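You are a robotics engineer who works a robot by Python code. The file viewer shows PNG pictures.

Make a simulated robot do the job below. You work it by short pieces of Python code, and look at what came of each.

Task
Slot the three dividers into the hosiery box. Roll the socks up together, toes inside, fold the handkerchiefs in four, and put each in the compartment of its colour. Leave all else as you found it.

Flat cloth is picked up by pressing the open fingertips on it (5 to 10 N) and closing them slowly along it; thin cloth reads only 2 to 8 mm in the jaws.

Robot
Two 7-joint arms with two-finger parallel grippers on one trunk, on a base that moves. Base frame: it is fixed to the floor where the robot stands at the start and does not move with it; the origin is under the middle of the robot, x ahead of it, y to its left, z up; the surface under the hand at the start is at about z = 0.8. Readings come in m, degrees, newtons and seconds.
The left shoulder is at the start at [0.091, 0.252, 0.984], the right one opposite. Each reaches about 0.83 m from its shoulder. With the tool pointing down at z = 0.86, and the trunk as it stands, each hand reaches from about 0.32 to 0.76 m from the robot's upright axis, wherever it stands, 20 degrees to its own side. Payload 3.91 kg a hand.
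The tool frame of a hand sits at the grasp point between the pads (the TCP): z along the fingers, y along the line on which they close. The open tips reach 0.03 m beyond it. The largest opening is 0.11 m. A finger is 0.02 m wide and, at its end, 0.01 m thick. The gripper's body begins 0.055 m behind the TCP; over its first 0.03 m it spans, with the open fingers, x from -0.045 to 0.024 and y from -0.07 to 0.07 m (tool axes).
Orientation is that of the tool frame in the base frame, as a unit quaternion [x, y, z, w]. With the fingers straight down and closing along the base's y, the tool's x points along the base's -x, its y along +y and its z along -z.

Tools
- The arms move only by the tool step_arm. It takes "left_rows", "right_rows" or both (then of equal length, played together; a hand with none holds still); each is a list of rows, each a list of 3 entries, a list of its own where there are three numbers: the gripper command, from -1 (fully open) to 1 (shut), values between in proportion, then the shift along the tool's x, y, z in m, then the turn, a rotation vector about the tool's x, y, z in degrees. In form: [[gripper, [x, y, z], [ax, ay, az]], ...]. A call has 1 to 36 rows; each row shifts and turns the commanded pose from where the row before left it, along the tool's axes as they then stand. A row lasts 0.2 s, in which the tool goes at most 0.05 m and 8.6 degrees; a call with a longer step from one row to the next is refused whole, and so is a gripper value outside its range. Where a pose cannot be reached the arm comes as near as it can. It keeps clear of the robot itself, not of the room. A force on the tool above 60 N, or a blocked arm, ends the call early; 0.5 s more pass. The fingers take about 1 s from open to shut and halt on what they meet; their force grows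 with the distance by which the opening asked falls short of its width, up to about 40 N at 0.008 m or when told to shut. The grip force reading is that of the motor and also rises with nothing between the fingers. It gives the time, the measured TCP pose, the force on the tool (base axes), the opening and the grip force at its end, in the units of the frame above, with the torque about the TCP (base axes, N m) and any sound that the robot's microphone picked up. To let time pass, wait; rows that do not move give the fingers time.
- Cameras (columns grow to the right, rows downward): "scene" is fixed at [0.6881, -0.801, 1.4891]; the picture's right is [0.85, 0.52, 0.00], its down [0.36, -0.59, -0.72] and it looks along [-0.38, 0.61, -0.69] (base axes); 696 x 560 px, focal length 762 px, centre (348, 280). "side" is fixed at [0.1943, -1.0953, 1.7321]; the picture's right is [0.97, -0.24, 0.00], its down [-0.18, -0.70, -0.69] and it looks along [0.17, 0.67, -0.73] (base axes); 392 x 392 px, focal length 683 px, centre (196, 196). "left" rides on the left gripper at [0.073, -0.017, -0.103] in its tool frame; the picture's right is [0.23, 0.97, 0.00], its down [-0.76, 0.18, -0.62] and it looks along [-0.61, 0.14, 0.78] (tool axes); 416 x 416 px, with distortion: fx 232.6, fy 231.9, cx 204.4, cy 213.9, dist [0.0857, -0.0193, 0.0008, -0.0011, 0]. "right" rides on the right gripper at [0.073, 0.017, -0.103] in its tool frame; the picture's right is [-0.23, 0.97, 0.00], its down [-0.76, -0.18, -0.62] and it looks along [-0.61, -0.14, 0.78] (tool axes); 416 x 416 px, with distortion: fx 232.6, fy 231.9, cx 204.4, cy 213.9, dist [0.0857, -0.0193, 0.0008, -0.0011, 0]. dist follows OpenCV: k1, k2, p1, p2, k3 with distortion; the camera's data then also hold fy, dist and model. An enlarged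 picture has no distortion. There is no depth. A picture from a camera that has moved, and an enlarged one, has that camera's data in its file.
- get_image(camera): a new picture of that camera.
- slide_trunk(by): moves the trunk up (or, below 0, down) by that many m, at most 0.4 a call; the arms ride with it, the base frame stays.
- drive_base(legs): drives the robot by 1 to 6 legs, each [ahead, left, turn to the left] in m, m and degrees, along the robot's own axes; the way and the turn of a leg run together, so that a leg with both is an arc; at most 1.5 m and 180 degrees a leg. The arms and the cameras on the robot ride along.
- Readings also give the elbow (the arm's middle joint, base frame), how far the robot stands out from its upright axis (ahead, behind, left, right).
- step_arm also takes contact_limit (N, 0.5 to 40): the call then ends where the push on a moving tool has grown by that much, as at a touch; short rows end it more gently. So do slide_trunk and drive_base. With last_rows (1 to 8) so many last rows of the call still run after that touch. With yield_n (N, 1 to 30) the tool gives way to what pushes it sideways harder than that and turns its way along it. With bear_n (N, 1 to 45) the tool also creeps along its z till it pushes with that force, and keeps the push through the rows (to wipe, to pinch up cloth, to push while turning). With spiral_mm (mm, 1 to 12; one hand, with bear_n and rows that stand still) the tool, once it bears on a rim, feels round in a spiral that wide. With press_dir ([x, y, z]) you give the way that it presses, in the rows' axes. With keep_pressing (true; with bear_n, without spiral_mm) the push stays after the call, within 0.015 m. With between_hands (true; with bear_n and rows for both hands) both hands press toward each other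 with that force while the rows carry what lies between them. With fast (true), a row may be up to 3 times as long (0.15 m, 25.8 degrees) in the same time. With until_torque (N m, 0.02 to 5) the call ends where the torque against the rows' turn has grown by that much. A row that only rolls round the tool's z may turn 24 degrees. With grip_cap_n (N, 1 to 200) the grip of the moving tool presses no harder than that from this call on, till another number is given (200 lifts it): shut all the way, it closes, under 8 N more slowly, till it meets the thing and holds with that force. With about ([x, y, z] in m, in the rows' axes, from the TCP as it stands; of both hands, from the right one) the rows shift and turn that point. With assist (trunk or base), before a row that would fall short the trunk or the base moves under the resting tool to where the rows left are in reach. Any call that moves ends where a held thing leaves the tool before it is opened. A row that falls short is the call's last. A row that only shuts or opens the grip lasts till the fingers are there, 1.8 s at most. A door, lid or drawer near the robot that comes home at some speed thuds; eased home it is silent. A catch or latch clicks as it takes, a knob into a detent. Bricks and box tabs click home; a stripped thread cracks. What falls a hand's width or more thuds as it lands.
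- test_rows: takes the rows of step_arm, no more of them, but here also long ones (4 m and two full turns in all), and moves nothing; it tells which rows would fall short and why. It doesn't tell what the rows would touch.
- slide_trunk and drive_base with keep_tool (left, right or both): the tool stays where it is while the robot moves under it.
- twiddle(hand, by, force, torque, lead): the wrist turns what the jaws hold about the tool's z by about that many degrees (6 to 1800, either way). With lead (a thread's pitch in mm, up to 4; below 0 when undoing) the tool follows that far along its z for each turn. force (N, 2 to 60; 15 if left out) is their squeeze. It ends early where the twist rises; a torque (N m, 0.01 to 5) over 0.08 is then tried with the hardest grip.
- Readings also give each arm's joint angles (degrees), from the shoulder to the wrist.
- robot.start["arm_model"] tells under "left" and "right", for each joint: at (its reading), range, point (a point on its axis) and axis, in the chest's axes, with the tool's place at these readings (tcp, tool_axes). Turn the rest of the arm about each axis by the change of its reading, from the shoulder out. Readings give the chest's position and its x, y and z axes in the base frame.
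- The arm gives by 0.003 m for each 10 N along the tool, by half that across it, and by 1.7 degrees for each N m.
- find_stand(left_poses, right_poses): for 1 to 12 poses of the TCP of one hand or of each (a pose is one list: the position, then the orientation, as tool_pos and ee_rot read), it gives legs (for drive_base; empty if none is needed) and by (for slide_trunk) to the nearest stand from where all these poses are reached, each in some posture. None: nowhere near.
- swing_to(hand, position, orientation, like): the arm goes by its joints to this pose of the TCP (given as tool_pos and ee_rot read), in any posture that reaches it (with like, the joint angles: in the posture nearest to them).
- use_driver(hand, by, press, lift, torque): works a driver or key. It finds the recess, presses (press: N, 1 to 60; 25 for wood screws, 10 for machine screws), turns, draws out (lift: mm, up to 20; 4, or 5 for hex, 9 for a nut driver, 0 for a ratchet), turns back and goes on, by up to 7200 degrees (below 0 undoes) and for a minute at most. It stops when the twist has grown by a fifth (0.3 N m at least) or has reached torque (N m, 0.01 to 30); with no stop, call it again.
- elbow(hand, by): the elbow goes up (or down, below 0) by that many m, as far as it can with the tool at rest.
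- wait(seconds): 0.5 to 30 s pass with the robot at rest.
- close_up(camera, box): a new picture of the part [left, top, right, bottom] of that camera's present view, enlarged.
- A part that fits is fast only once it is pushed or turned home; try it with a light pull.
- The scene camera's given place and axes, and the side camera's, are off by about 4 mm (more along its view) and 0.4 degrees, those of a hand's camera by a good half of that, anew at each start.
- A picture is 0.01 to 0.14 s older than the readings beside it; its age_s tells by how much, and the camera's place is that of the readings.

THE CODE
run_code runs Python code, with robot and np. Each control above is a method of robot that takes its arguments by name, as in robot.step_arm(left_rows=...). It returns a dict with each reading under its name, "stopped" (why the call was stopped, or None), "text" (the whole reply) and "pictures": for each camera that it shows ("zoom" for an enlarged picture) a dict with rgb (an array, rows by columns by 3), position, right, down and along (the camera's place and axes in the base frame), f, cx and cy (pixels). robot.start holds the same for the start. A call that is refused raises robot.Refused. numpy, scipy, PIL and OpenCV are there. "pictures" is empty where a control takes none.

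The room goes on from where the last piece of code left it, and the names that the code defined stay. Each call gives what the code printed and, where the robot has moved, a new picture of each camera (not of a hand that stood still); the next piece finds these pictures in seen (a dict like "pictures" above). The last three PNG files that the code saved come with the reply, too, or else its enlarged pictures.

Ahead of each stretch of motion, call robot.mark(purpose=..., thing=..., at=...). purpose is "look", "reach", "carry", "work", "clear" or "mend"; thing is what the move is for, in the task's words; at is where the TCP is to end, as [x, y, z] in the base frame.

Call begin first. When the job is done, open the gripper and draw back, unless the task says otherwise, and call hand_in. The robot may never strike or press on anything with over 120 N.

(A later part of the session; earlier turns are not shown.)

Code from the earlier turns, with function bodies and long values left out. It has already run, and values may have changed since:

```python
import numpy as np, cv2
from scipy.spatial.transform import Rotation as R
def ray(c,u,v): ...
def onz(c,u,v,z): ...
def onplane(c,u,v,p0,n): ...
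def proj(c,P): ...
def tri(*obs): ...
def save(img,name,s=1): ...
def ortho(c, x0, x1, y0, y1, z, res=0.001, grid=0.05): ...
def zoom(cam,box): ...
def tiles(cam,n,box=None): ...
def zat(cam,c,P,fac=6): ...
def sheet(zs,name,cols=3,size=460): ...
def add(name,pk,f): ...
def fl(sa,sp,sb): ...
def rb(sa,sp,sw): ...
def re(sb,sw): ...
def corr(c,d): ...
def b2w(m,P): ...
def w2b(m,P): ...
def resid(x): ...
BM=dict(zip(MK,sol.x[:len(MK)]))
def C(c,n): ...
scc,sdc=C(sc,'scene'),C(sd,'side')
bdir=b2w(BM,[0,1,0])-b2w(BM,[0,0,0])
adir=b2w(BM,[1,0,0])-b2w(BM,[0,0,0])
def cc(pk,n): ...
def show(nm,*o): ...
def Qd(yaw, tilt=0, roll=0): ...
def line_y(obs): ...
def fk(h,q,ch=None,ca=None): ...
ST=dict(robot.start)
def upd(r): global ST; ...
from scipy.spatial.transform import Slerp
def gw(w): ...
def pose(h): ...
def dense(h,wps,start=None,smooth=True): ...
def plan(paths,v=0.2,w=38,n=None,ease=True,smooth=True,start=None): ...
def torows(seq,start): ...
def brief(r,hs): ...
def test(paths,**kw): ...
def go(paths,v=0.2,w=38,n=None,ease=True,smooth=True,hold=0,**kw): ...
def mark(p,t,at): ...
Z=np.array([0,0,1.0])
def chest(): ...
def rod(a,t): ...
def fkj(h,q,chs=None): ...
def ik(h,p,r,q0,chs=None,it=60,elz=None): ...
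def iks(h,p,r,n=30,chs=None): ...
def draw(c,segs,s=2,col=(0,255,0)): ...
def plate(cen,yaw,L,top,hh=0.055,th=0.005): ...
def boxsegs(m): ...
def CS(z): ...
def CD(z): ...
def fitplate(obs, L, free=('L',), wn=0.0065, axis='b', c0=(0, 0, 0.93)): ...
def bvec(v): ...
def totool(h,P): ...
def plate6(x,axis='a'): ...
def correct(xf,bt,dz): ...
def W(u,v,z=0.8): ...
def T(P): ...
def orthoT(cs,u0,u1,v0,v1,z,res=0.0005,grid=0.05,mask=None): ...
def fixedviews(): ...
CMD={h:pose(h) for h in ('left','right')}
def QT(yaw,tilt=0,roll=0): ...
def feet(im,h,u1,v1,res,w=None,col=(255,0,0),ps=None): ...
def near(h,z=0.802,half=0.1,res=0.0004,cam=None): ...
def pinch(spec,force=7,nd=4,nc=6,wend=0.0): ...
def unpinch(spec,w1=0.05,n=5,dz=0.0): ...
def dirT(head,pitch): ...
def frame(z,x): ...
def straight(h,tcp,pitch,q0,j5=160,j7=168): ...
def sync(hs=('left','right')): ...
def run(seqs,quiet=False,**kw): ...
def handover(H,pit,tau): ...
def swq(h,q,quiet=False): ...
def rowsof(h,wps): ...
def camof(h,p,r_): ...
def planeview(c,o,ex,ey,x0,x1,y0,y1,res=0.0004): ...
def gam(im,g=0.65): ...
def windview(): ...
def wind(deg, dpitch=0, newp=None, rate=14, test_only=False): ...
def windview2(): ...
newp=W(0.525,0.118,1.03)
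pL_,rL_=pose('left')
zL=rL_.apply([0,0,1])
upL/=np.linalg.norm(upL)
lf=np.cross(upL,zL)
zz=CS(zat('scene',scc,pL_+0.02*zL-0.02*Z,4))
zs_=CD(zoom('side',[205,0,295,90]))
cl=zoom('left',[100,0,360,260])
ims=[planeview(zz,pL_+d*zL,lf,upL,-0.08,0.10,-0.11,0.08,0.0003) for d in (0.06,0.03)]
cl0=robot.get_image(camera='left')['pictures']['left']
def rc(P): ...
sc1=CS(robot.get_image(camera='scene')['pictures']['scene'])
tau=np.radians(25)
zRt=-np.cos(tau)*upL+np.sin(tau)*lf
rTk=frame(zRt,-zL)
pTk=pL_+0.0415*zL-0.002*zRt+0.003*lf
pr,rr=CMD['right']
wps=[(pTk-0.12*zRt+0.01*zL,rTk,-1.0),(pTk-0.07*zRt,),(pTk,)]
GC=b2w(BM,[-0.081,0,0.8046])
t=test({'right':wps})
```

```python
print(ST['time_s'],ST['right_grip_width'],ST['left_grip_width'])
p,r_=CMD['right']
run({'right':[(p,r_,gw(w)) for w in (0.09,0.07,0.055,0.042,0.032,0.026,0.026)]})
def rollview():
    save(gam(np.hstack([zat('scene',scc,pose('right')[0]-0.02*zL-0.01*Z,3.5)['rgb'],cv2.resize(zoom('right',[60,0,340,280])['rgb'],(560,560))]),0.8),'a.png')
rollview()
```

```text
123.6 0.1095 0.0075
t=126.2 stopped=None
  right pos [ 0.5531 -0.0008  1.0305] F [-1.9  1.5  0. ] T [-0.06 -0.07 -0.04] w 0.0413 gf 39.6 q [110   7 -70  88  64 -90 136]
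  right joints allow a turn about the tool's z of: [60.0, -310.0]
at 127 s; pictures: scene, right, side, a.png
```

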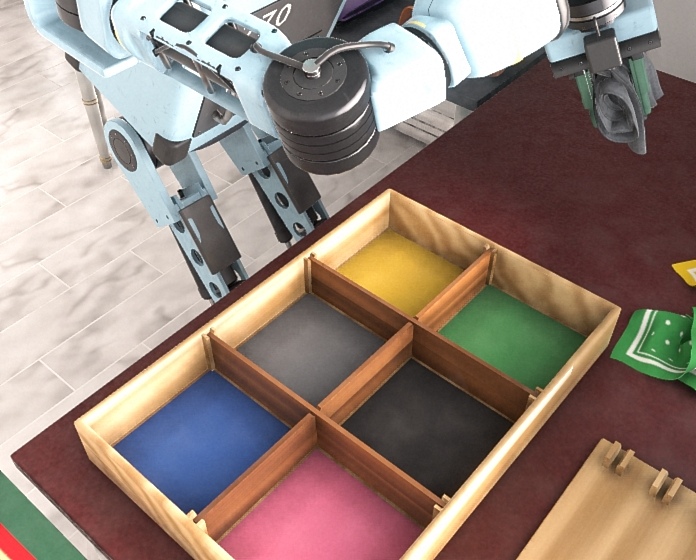

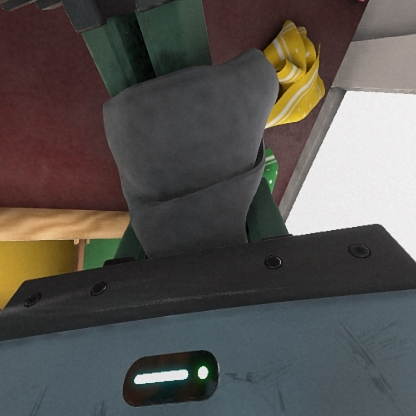

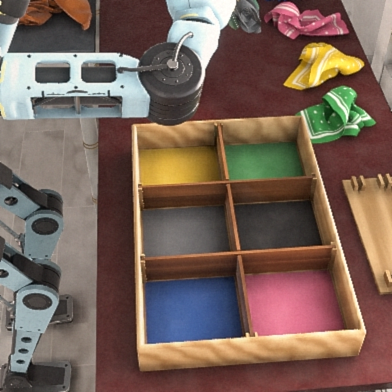

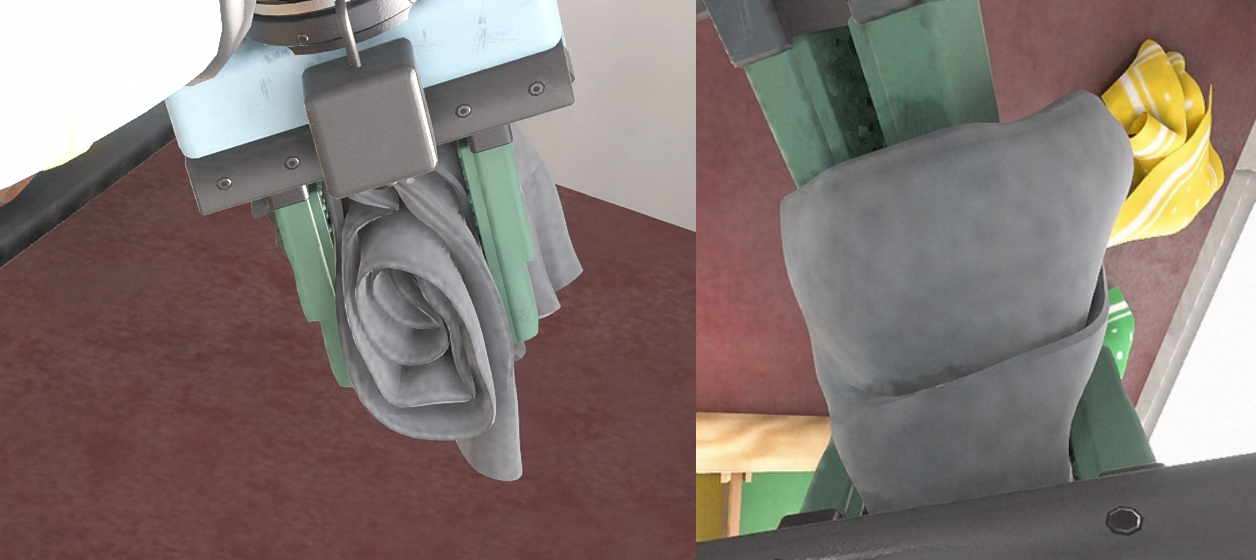

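```python
p,r_=CMD['right'];p2=p+0.010*zL
mark('mend','socks',p2)
run({'right':[(p,r_,gw(0.06)),(p,r_,gw(0.066)),(p+0.005*zL,r_,gw(0.066)),(p2,r_,gw(0.066)),(p2,r_,gw(0.06))]+[(p2,r_,gw(w)) for w in (0.048,0.038,0.03,0.03)]})
rollview()
```

```text
t=146.1 stopped=stopped in row 9 (right hand): the held thing left the tool; the commanded pose is now the measured one
  right pos [ 0.5579 -0.0118  1.0301] F [ 0.5 -0.7  0. ] T [-0.08  0.03 -0.06] w 0.0304 gf 3.0 q [110   8 -70  88  65 -90 134]
  right joints allow a turn about the tool's z of: [60.0, -310.0] | stopped in row 9 (right hand): the held thing left the tool; the commanded pose is now the measured one
at 146 s; pictures: scene, right, side, a.png
```

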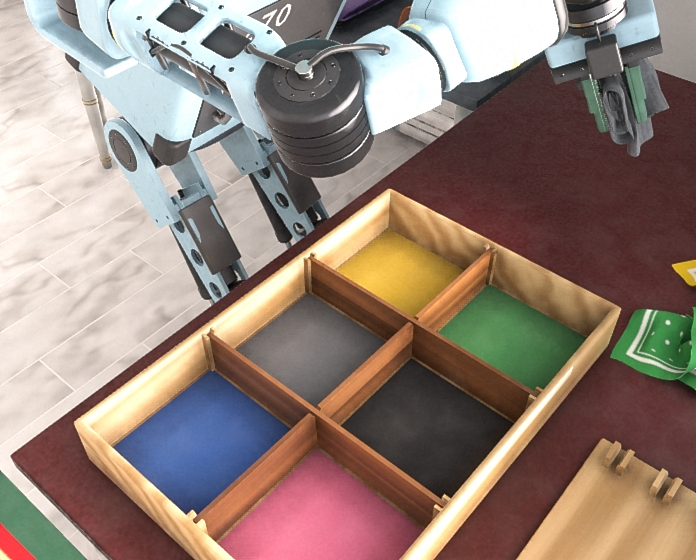

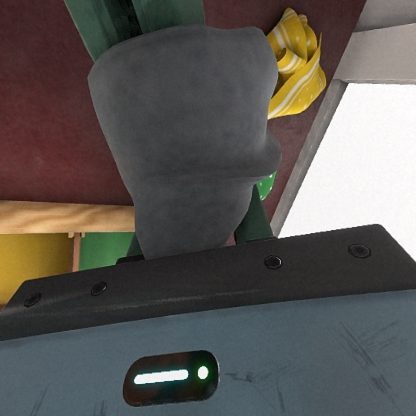

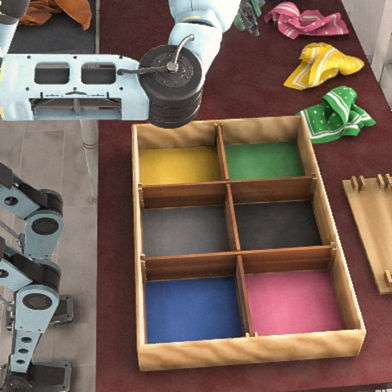

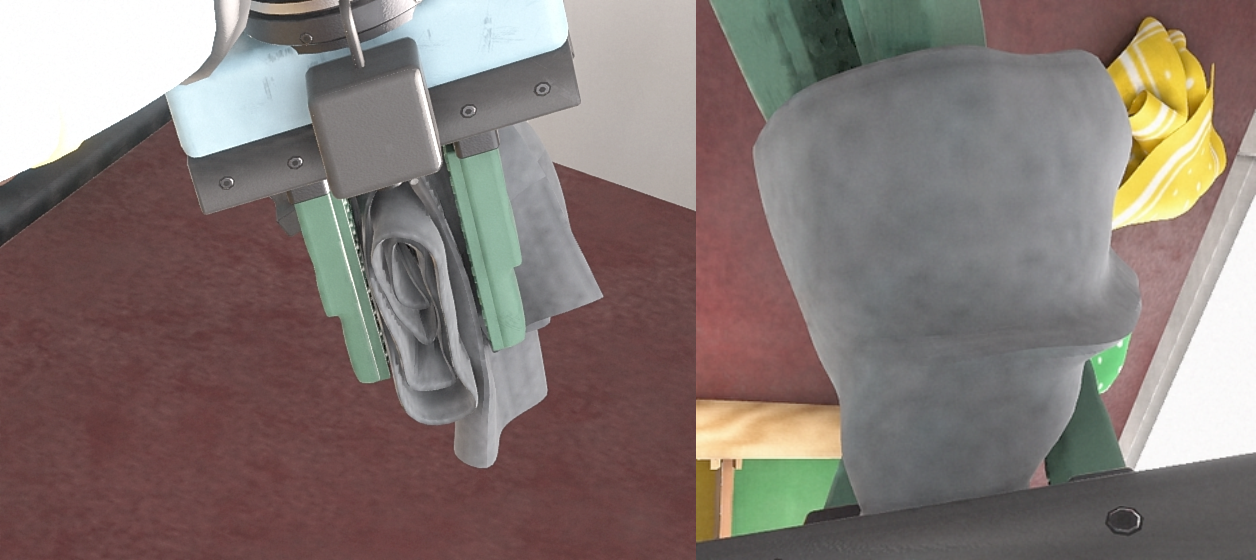

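```python
sync();p,r_=CMD['right'];pl,rl=CMD['left']
mark('clear','socks',pl-0.1*zL)
t=test({'left':[(pl-0.025*zL,),(pl-0.12*zL,)]});print(t)
sqL=[(pl,rl,gw(0.013))]*3+[(pl-d*zL,rl,gw(0.013)) for d in (0.003,0.008,0.014,0.02,0.025,0.025)]
sqR=[(p,r_,gw(0.025))]*len(sqL)
run({'left':sqL,'right':sqR})
rollview()
```

```text
every row is in reach
t=147.1 stopped=stopped in row 2 (right hand): the held thing left the tool; the commanded pose is now the measured one
  left pos [0.5365 0.0394 1.0291] F [-1.6  0.3 -0.8] T [ 0.1   0.08 -0.05] w 0.0120 gf 0.0 q [  92   57  -78  118 -158    1 -173]
  right pos [ 0.5583 -0.012   1.0305] F [ 2.9 -0.1  0.9] T [-0.05  0.07 -0.07] w 0.0249 gf 5.2 q [110   8 -70  88  65 -90 135]
  left joints allow a turn about the tool's z of: [0.0, -360.0] | right joints allow a turn about the tool's z of: [60.0, -310.0] | stopped in row 2 (right hand): the held thing left the tool; the commanded pose is now the measured one
at 147 s; pictures: scene, right, left, side, a.png
```

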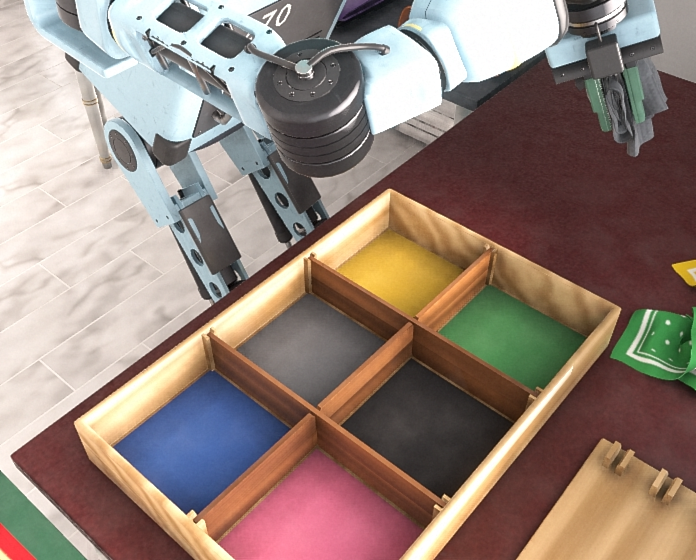

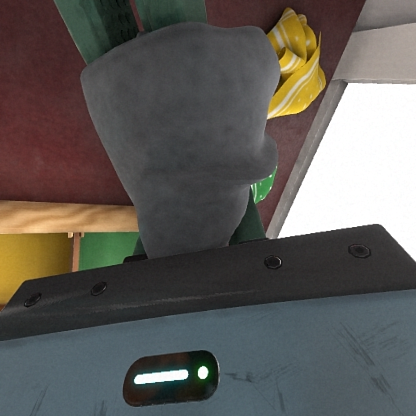

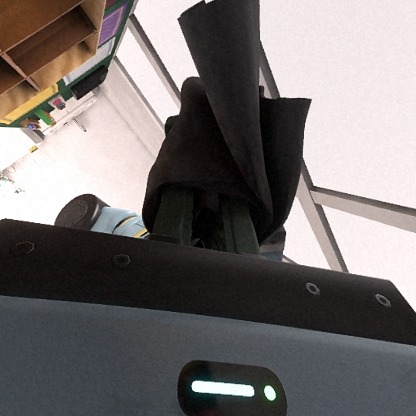

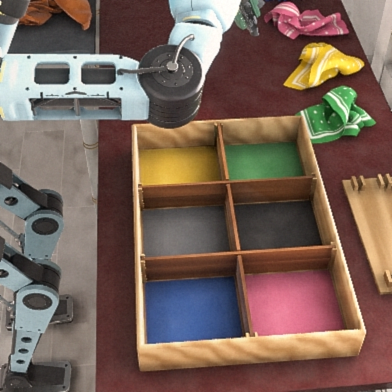

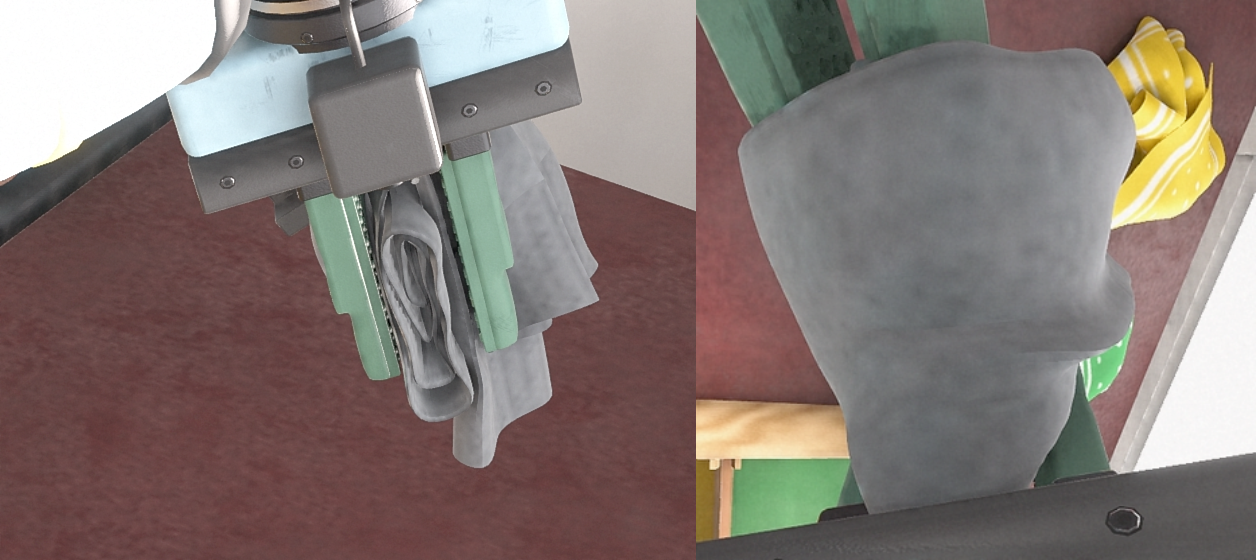

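```python
sync();pl,rl=CMD['left']
run({'left':[(pl-d*zL,rl,gw(0.013)) for d in (0.003,0.008,0.014,0.02,0.025,0.025)]});brief(upd(robot.wait(seconds=0.5)),['right'])
rollview()
```

```text
t=148.9 stopped=None
  left pos [0.5265 0.0631 1.0296] F [ 0.6 -0.6  0.3] T [ 0.07  0.03 -0.02] w 0.0124 gf 0.0 q [  91   61  -78  120 -158   -2 -173]
  left joints allow a turn about the tool's z of: [0.0, -360.0]
t=149.6 stopped=None
  right pos [ 0.5583 -0.012   1.0306] F [ 0.8  0.8 -0.1] T [-0.09  0.09 -0.03] w 0.0236 gf 0.1 q [110   8 -70  88  65 -90 134]
at 150 s; pictures: scene, left, side, a.png
```

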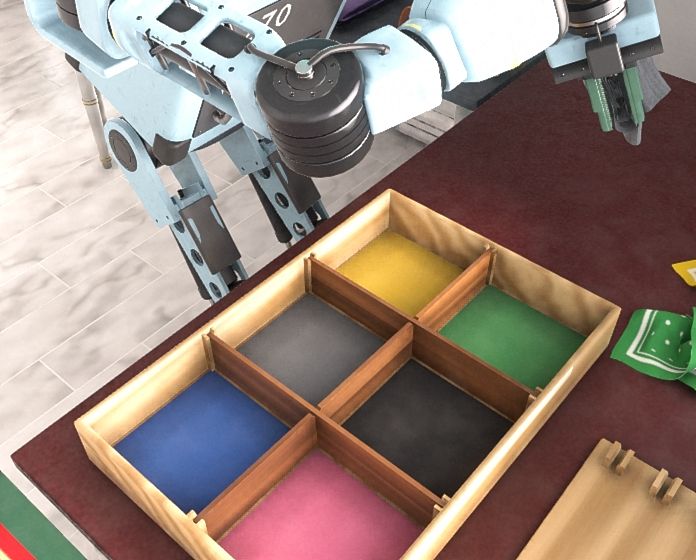

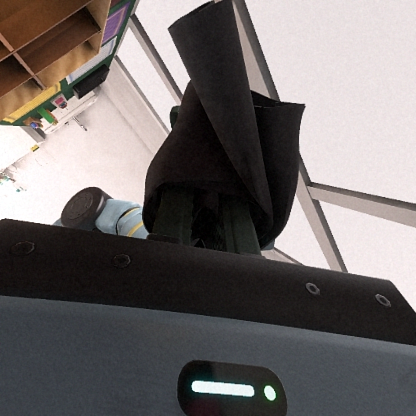

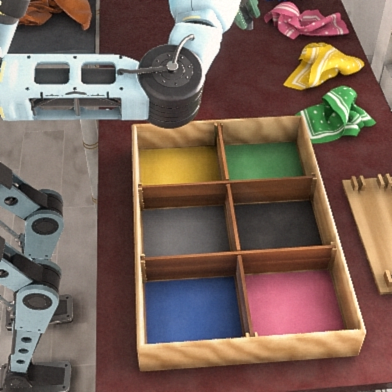

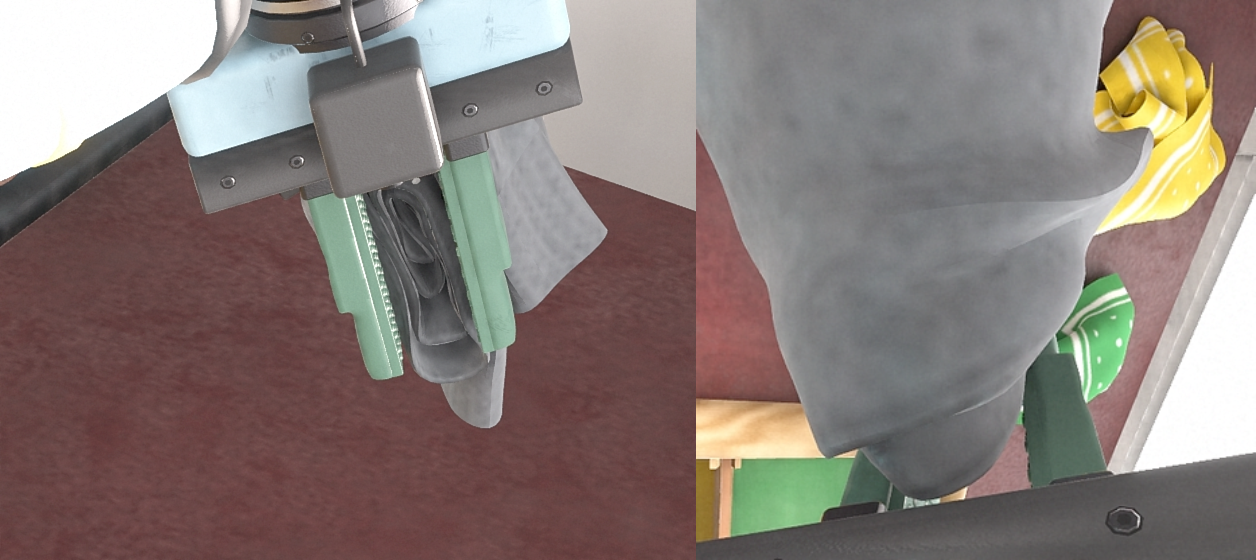

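```python
sync();p,r_=CMD['right'];pl,rl=pose('left')
d=(p-pl)@zL;print('z_L of right',d)
p2=p+(0.052-d)*zL
mark('mend','socks',p2)
run({'right':[(p,r_,gw(0.08))]},quiet=True)
go({'right':[(p2,r_,gw(0.08))]},n=3,hold=1)
rollview()
```

```text
z_L of right 0.08118969082069524
t=151.8 stopped=None
  right pos [0.5476 0.0147 1.0315] F [ 0.8  0.8 -0.1] T [-0.1   0.08 -0.03] w 0.0796 gf 0.0 q [110   5 -70  87  64 -90 137]
  right joints allow a turn about the tool's z of: [60.0, -310.0]
at 153 s; pictures: scene, right, side, a.png
```

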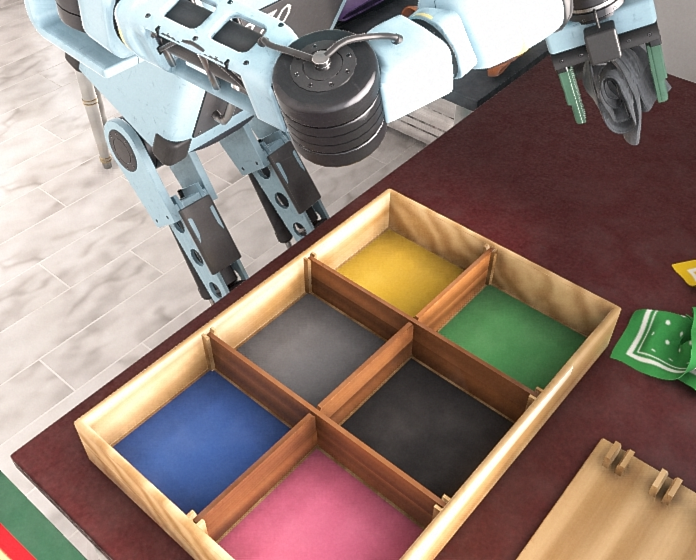

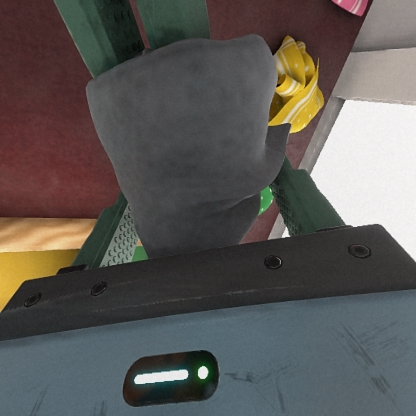

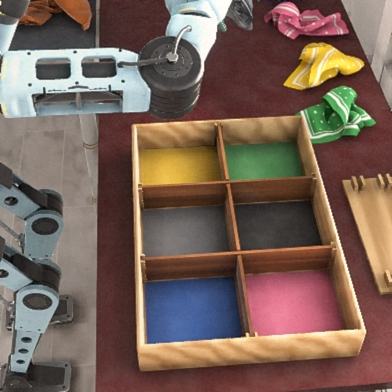

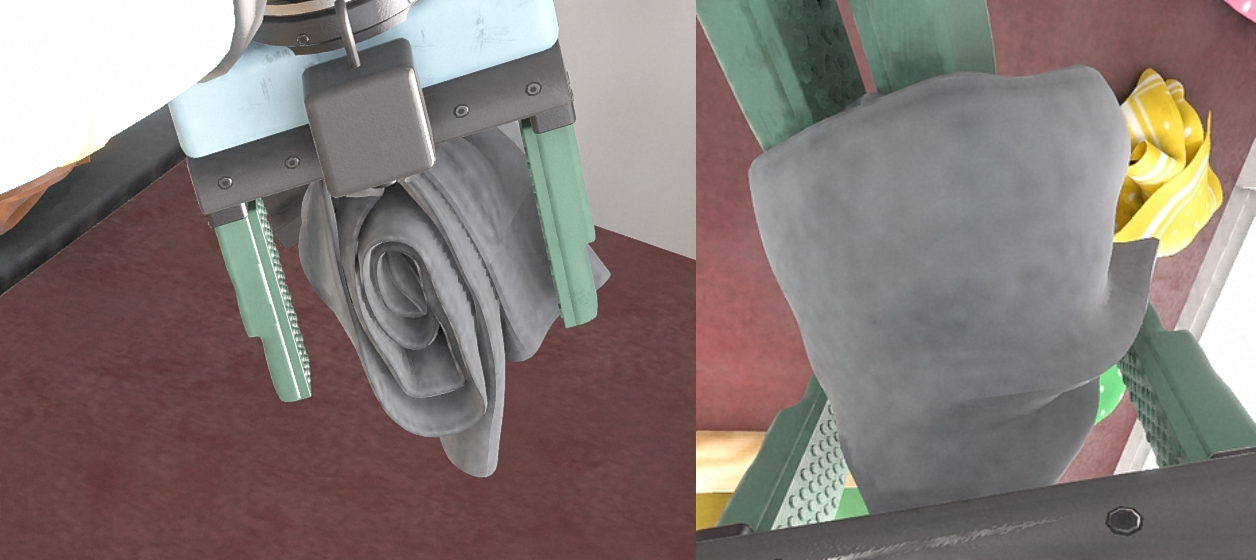

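```python
p,r_=CMD['right']
run({'right':[(p,r_,1.0)]*2},grip_cap_n=20)
rollview()
```

```text
t=158.7 stopped=None
  right pos [0.5483 0.0139 1.0318] F [ 3.8 -2.5 -0.3] T [-0.01  0.02 -0.14] w 0.0223 gf 14.8 q [110   5 -70  88  64 -90 138]
  right joints allow a turn about the tool's z of: [60.0, -310.0]
at 159 s; pictures: scene, right, side, a.png
```

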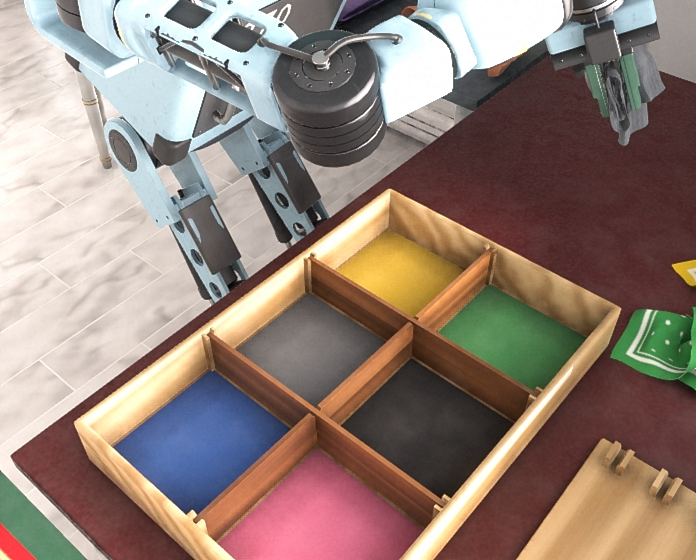

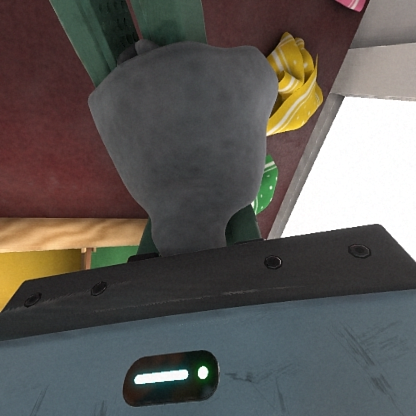

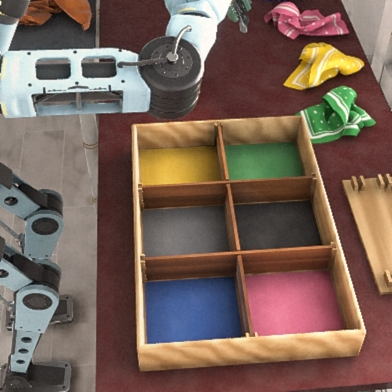

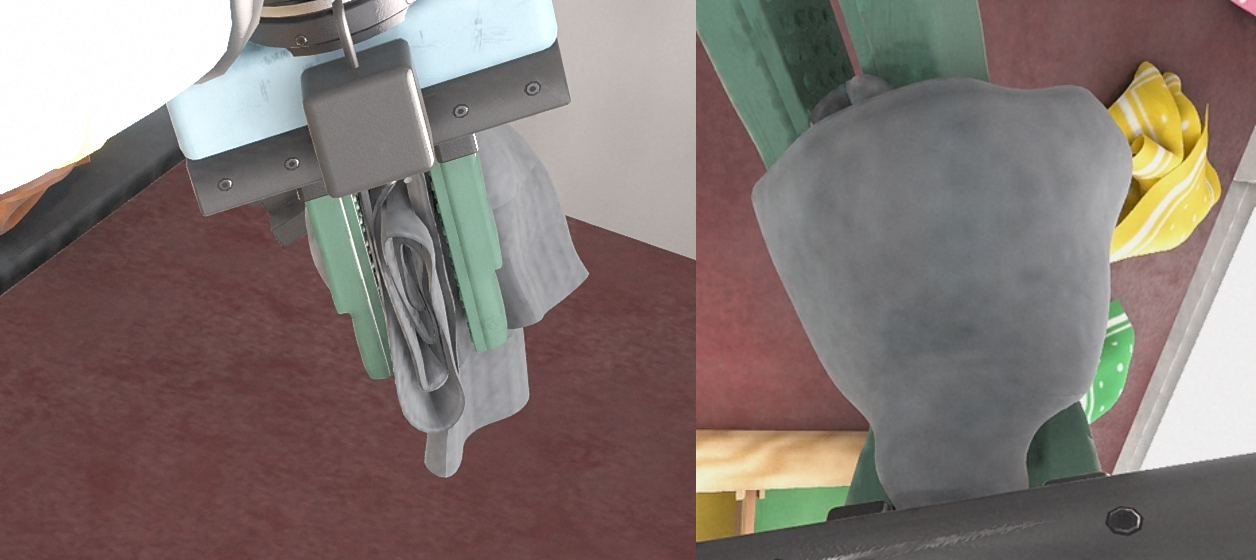

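```python
pl,rl=CMD['left']
run({'left':[(pl-d*zL,rl,gw(0.013)) for d in (0.002,0.005,0.008,0.008,0.008)]})
p,r_=CMD['right']
run({'right':[(p,r_,1.0)]*2})
rollview()
```

```text
t=160.5 stopped=None
  left pos [0.5245 0.0687 1.0305] F [ 1.1 -3.1  0.3] T [0.06 0.07 0.06] w 0.0120 gf 0.1 q [  91   62  -78  121 -158   -2 -173]
  left joints allow a turn about the tool's z of: [0.0, -360.0]
t=161.3 stopped=None
  right pos [0.547  0.0158 1.0315] F [-0.4  3.4  0. ] T [-0.07  0.05 -0.11] w 0.0184 gf 18.6 q [110   5 -70  87  64 -91 138]
  right joints allow a turn about the tool's z of: [60.0, -310.0]
at 161 s; pictures: scene, right, left, side, a.png
```

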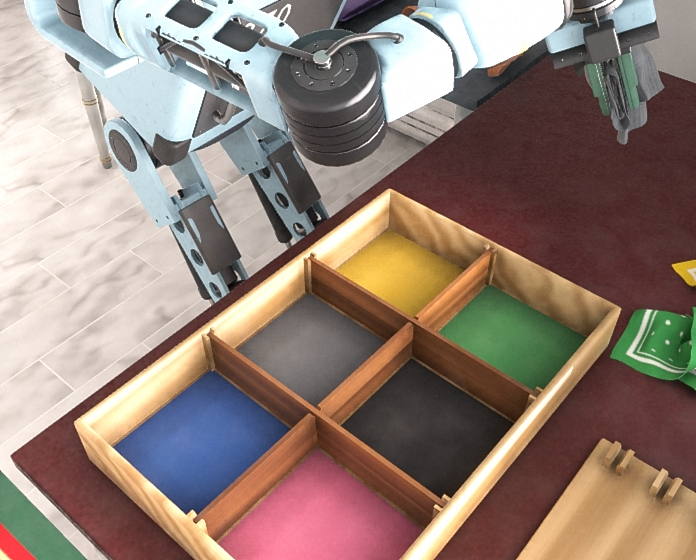

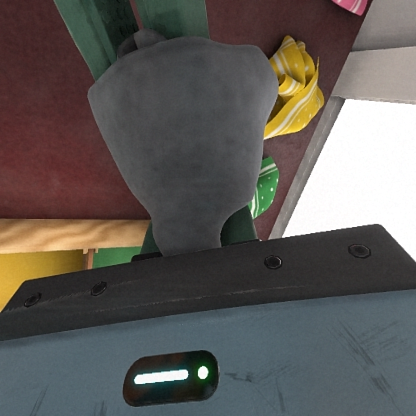

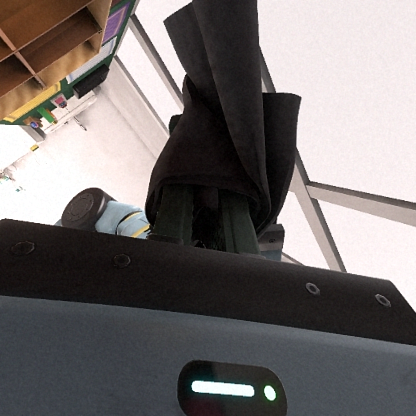

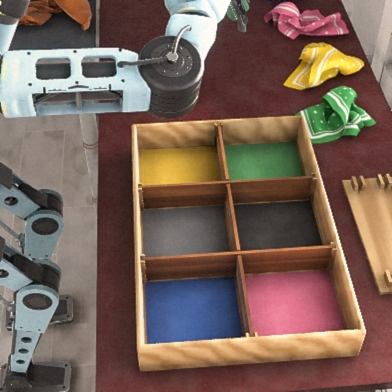

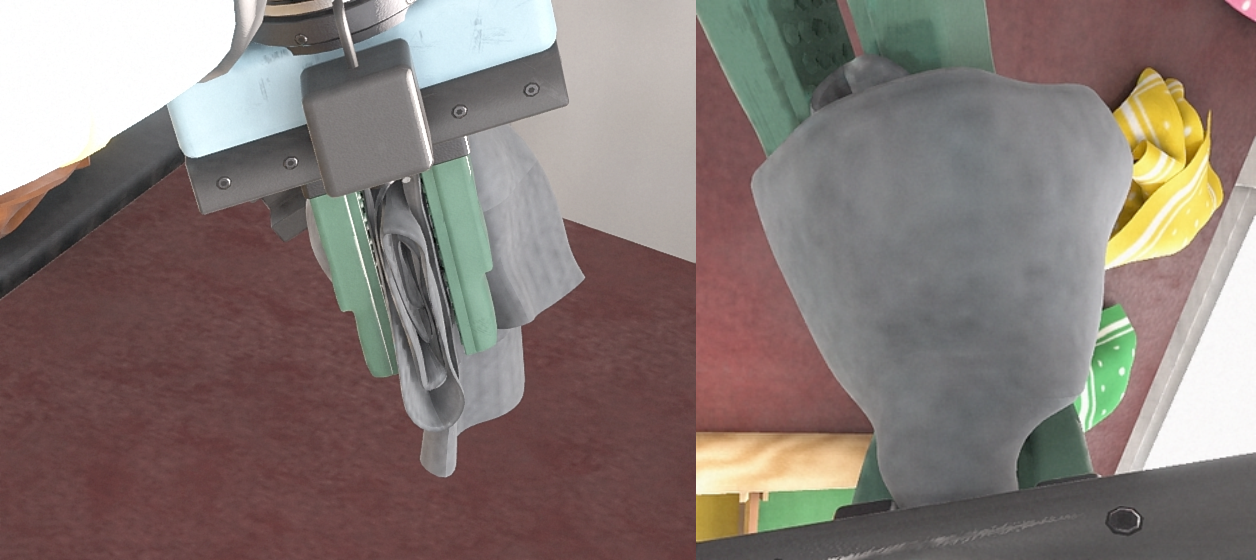

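```python
pl,rl=CMD['left']
run({'left':[(pl-d*zL,rl,gw(0.013)) for d in (0.003,0.007,0.011,0.015,0.02,0.02,0.02)]})
rollview()
```

```text
t=162.8 stopped=None
  left pos [0.5165 0.088  1.0312] F [ 0.7 -1.7  0.9] T [0.09 0.03 0.02] w 0.0126 gf 0.5 q [  90   66  -78  123 -158   -4 -172]
  left joints allow a turn about the tool's z of: [0.0, -360.0]
at 164 s; pictures: scene, left, side, a.png
```

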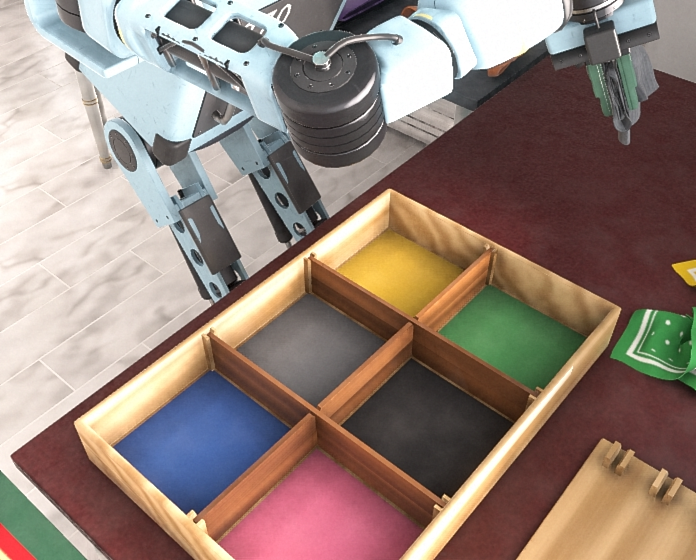

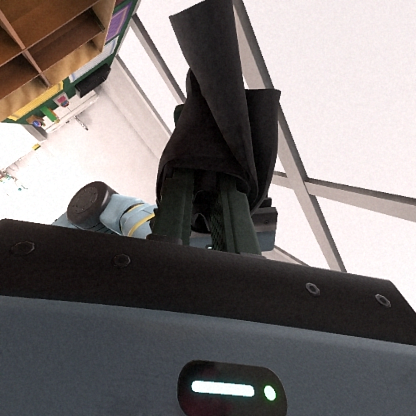

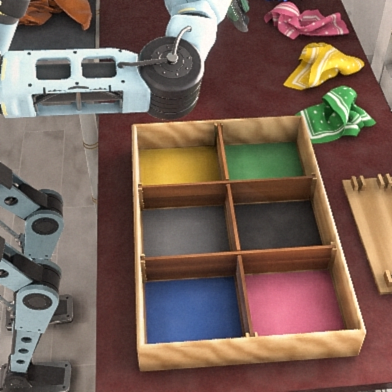

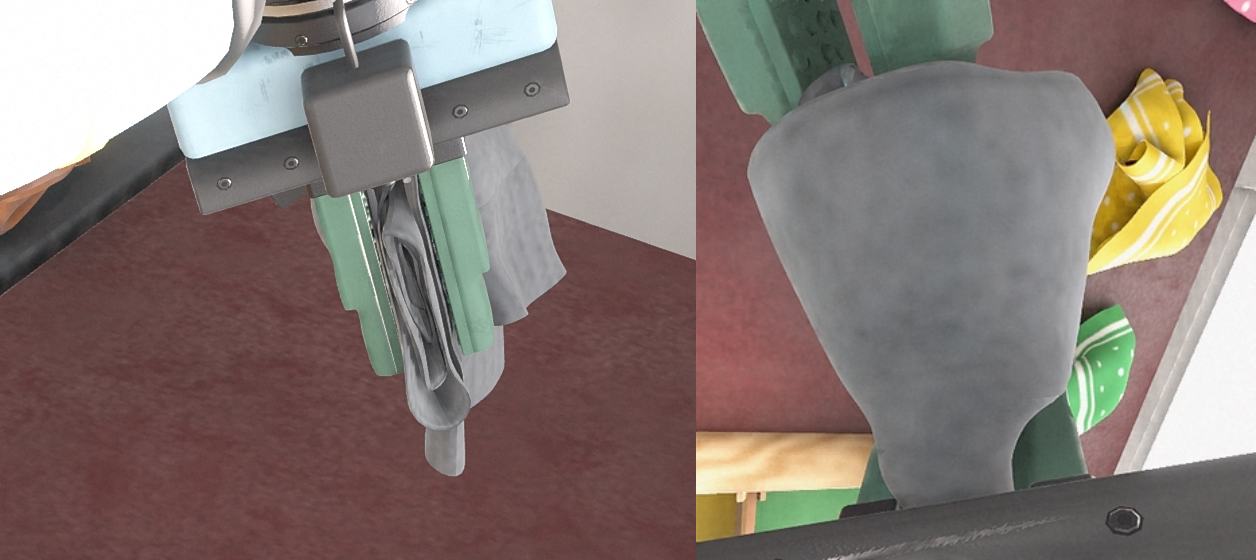

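```python
pl,rl=CMD['left']
sq=[(pl-d*zL,rl,gw(0.014)) for d in (0.005,0.012,0.02,0.028,0.036,0.045,0.055,0.068,0.08,0.085)]
print(robot.test_rows(left_rows=torows(sq,CMD['left']))['text'])
mark('clear','socks',pl-0.085*zL)
run({'left':sq})
brief(upd(robot.wait(seconds=0.5)),['right'])
rollview()
save(gam(zoom('left',[100,0,330,230])['rgb'],0.5),'b.png',2)
```

```text
every row is in reach
t=169.4 stopped=None
  left pos [0.4847 0.167  1.0332] F [ 0.5 -0.7  0.8] T [ 0.1   0.03 -0.02] w 0.0126 gf 0.1 q [  90   82  -80  127 -159  -16 -170]
  left joints allow a turn about the tool's z of: [0.0, -360.0]
t=170.2 stopped=None
  right pos [0.5474 0.0147 1.0311] F [ 0.8  1.  -0.1] T [-0.13  0.1  -0.04] w 0.0162 gf 17.2 q [110   5 -70  87  64 -90 137]
at 172 s; pictures: scene, left, side, a.png, b.png
```

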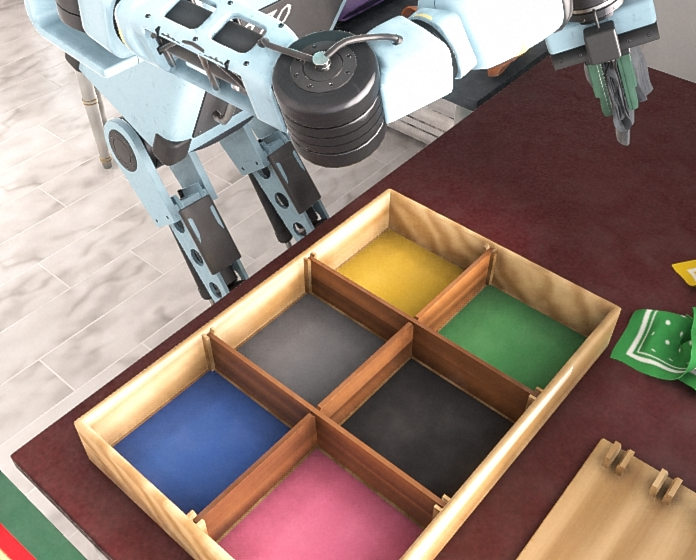

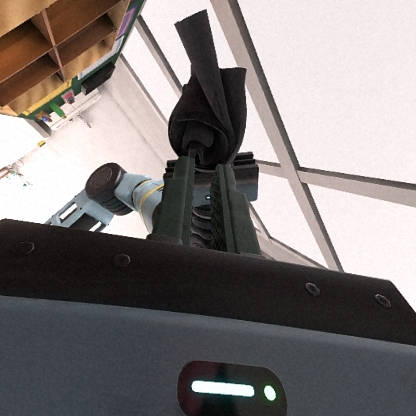

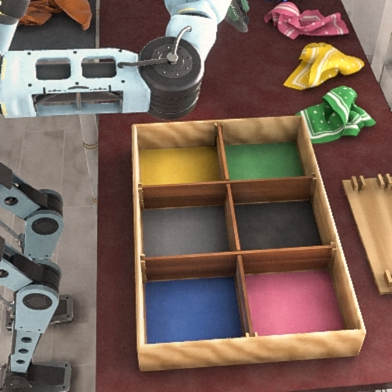

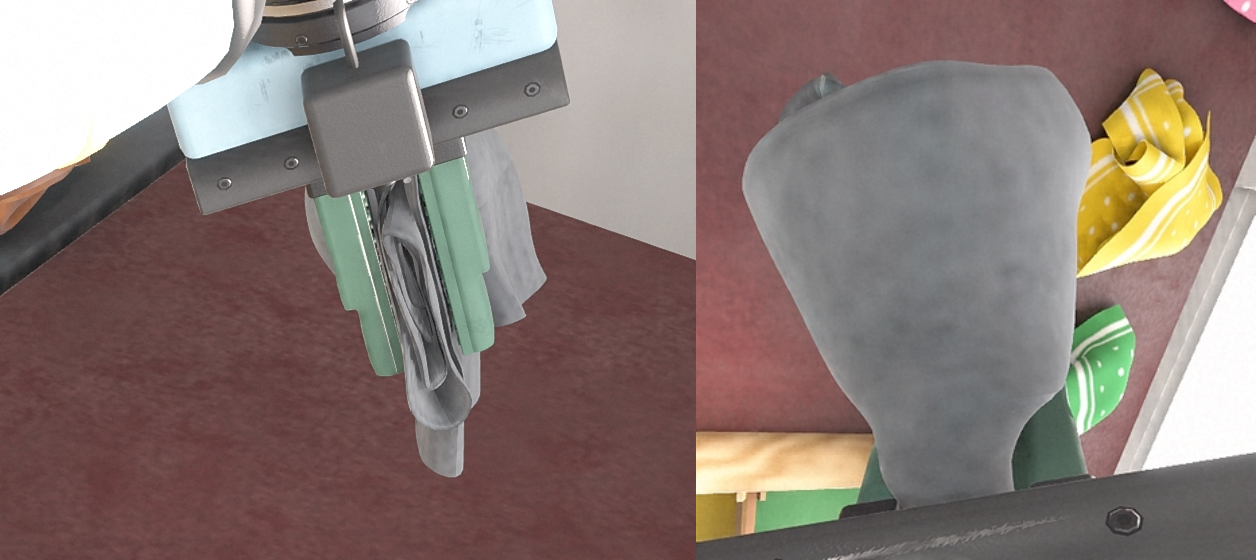

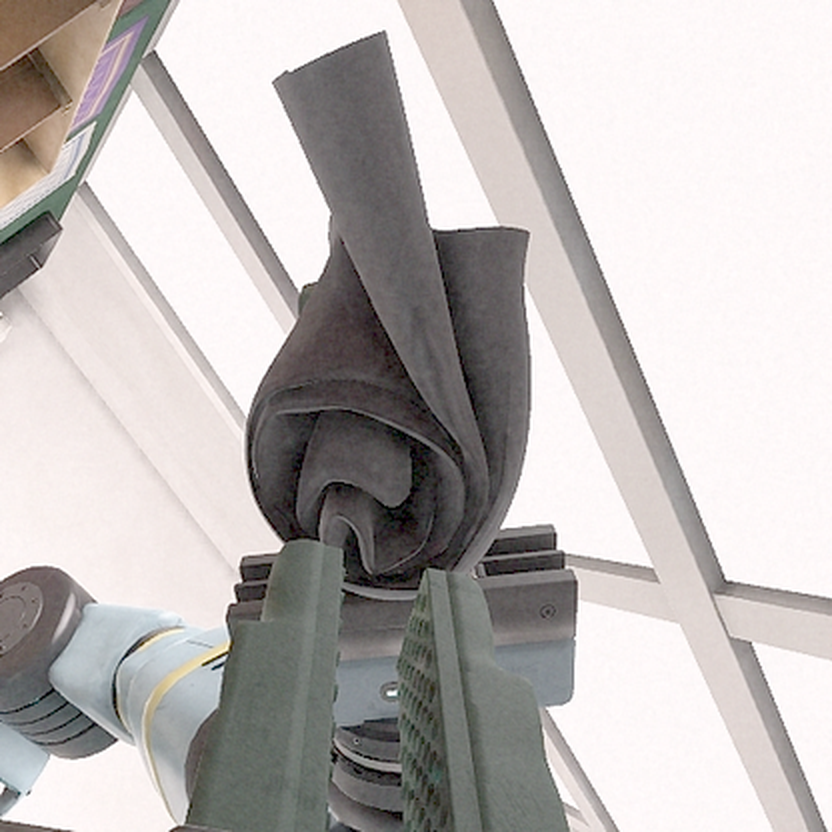

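```python
rP=Qd(BM['yaw'],0,-18)
p,r_=CMD['right']
A_=b2w(BM,[-0.051,-0.022,0.965]);B_=b2w(BM,[-0.051,-0.022,0.895]);C_=b2w(BM,[-0.051,0.008,0.858])
wps=[(p+0.04*zL,),(A_+0.03*Z+0.03*bdir+0.01*adir,Qd(BM['yaw']-8,0,-10)),(A_-0.01*Z,rP),(B_,)]
t=test({'right':wps+[(C_,),(C_+0.12*Z,)]});print(t)
mark('carry','socks',C_)
if t.startswith('every'): go({'right':wps},v=0.16,w=28,hold=2)
def boxview(P,fac=3.2):
    save(gam(np.hstack([zat('scene',scc,P,fac)['rgb'],cv2.resize(zat('side',sdc,P,fac)['rgb'],(560,560),interpolation=cv2.INTER_CUBIC)]),0.8),'a.png')
boxview(GC+0.04*Z)
```

```text
every row is in reach
t=179.5 stopped=None
  right pos [ 0.3865 -0.3695  0.8945] F [-0.3 -0.3  0.2] T [ 0.12 -0.09 -0.08] w 0.0156 gf 18.0 q [111  58 -94 117  75 -99  61]
  right joints allow a turn about the tool's z of: [110.0, -230.0]
at 180 s; pictures: scene, right, side, a.png
```

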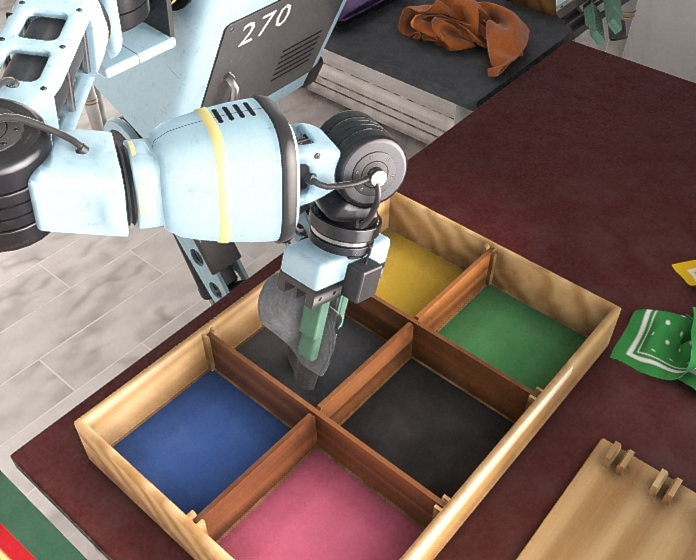

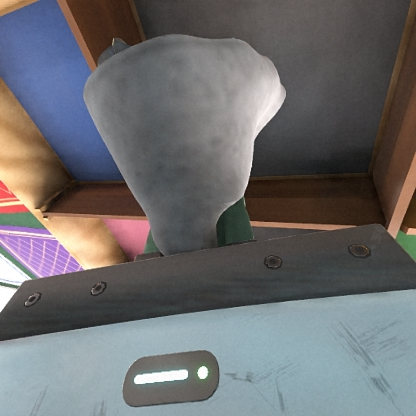

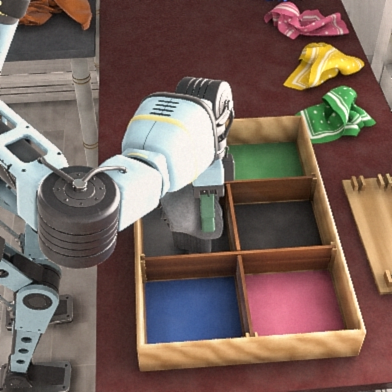

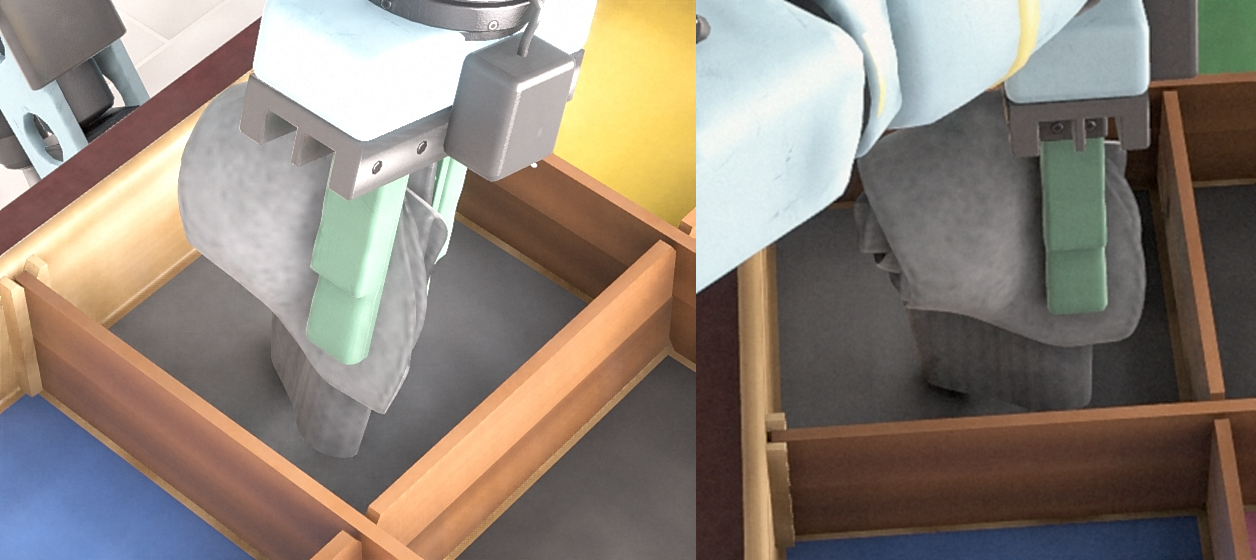

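```python
rP2=Qd(BM['yaw'],14,-24)
C_=b2w(BM,[-0.052,0.020,0.851])
wps=[(b2w(BM,[-0.051,-0.008,0.878]),Qd(BM['yaw'],5,-20)),(C_,rP2)]
t=test({'right':wps});print(t)
if t.startswith('every'): go({'right':wps},v=0.05,w=15,hold=1)
boxview(GC+0.04*Z)
```

```text
every row is in reach
t=185.4 stopped=None
  right pos [ 0.3925 -0.327   0.8503] F [-0.5 -0.3  0. ] T [ 0.13 -0.09  0.01] w 0.0156 gf 18.2 q [ 106   50 -101  123   56  -98   79]
  right joints allow a turn about the tool's z of: [100.0, -260.0]
at 185 s; pictures: scene, right, side, a.png
```

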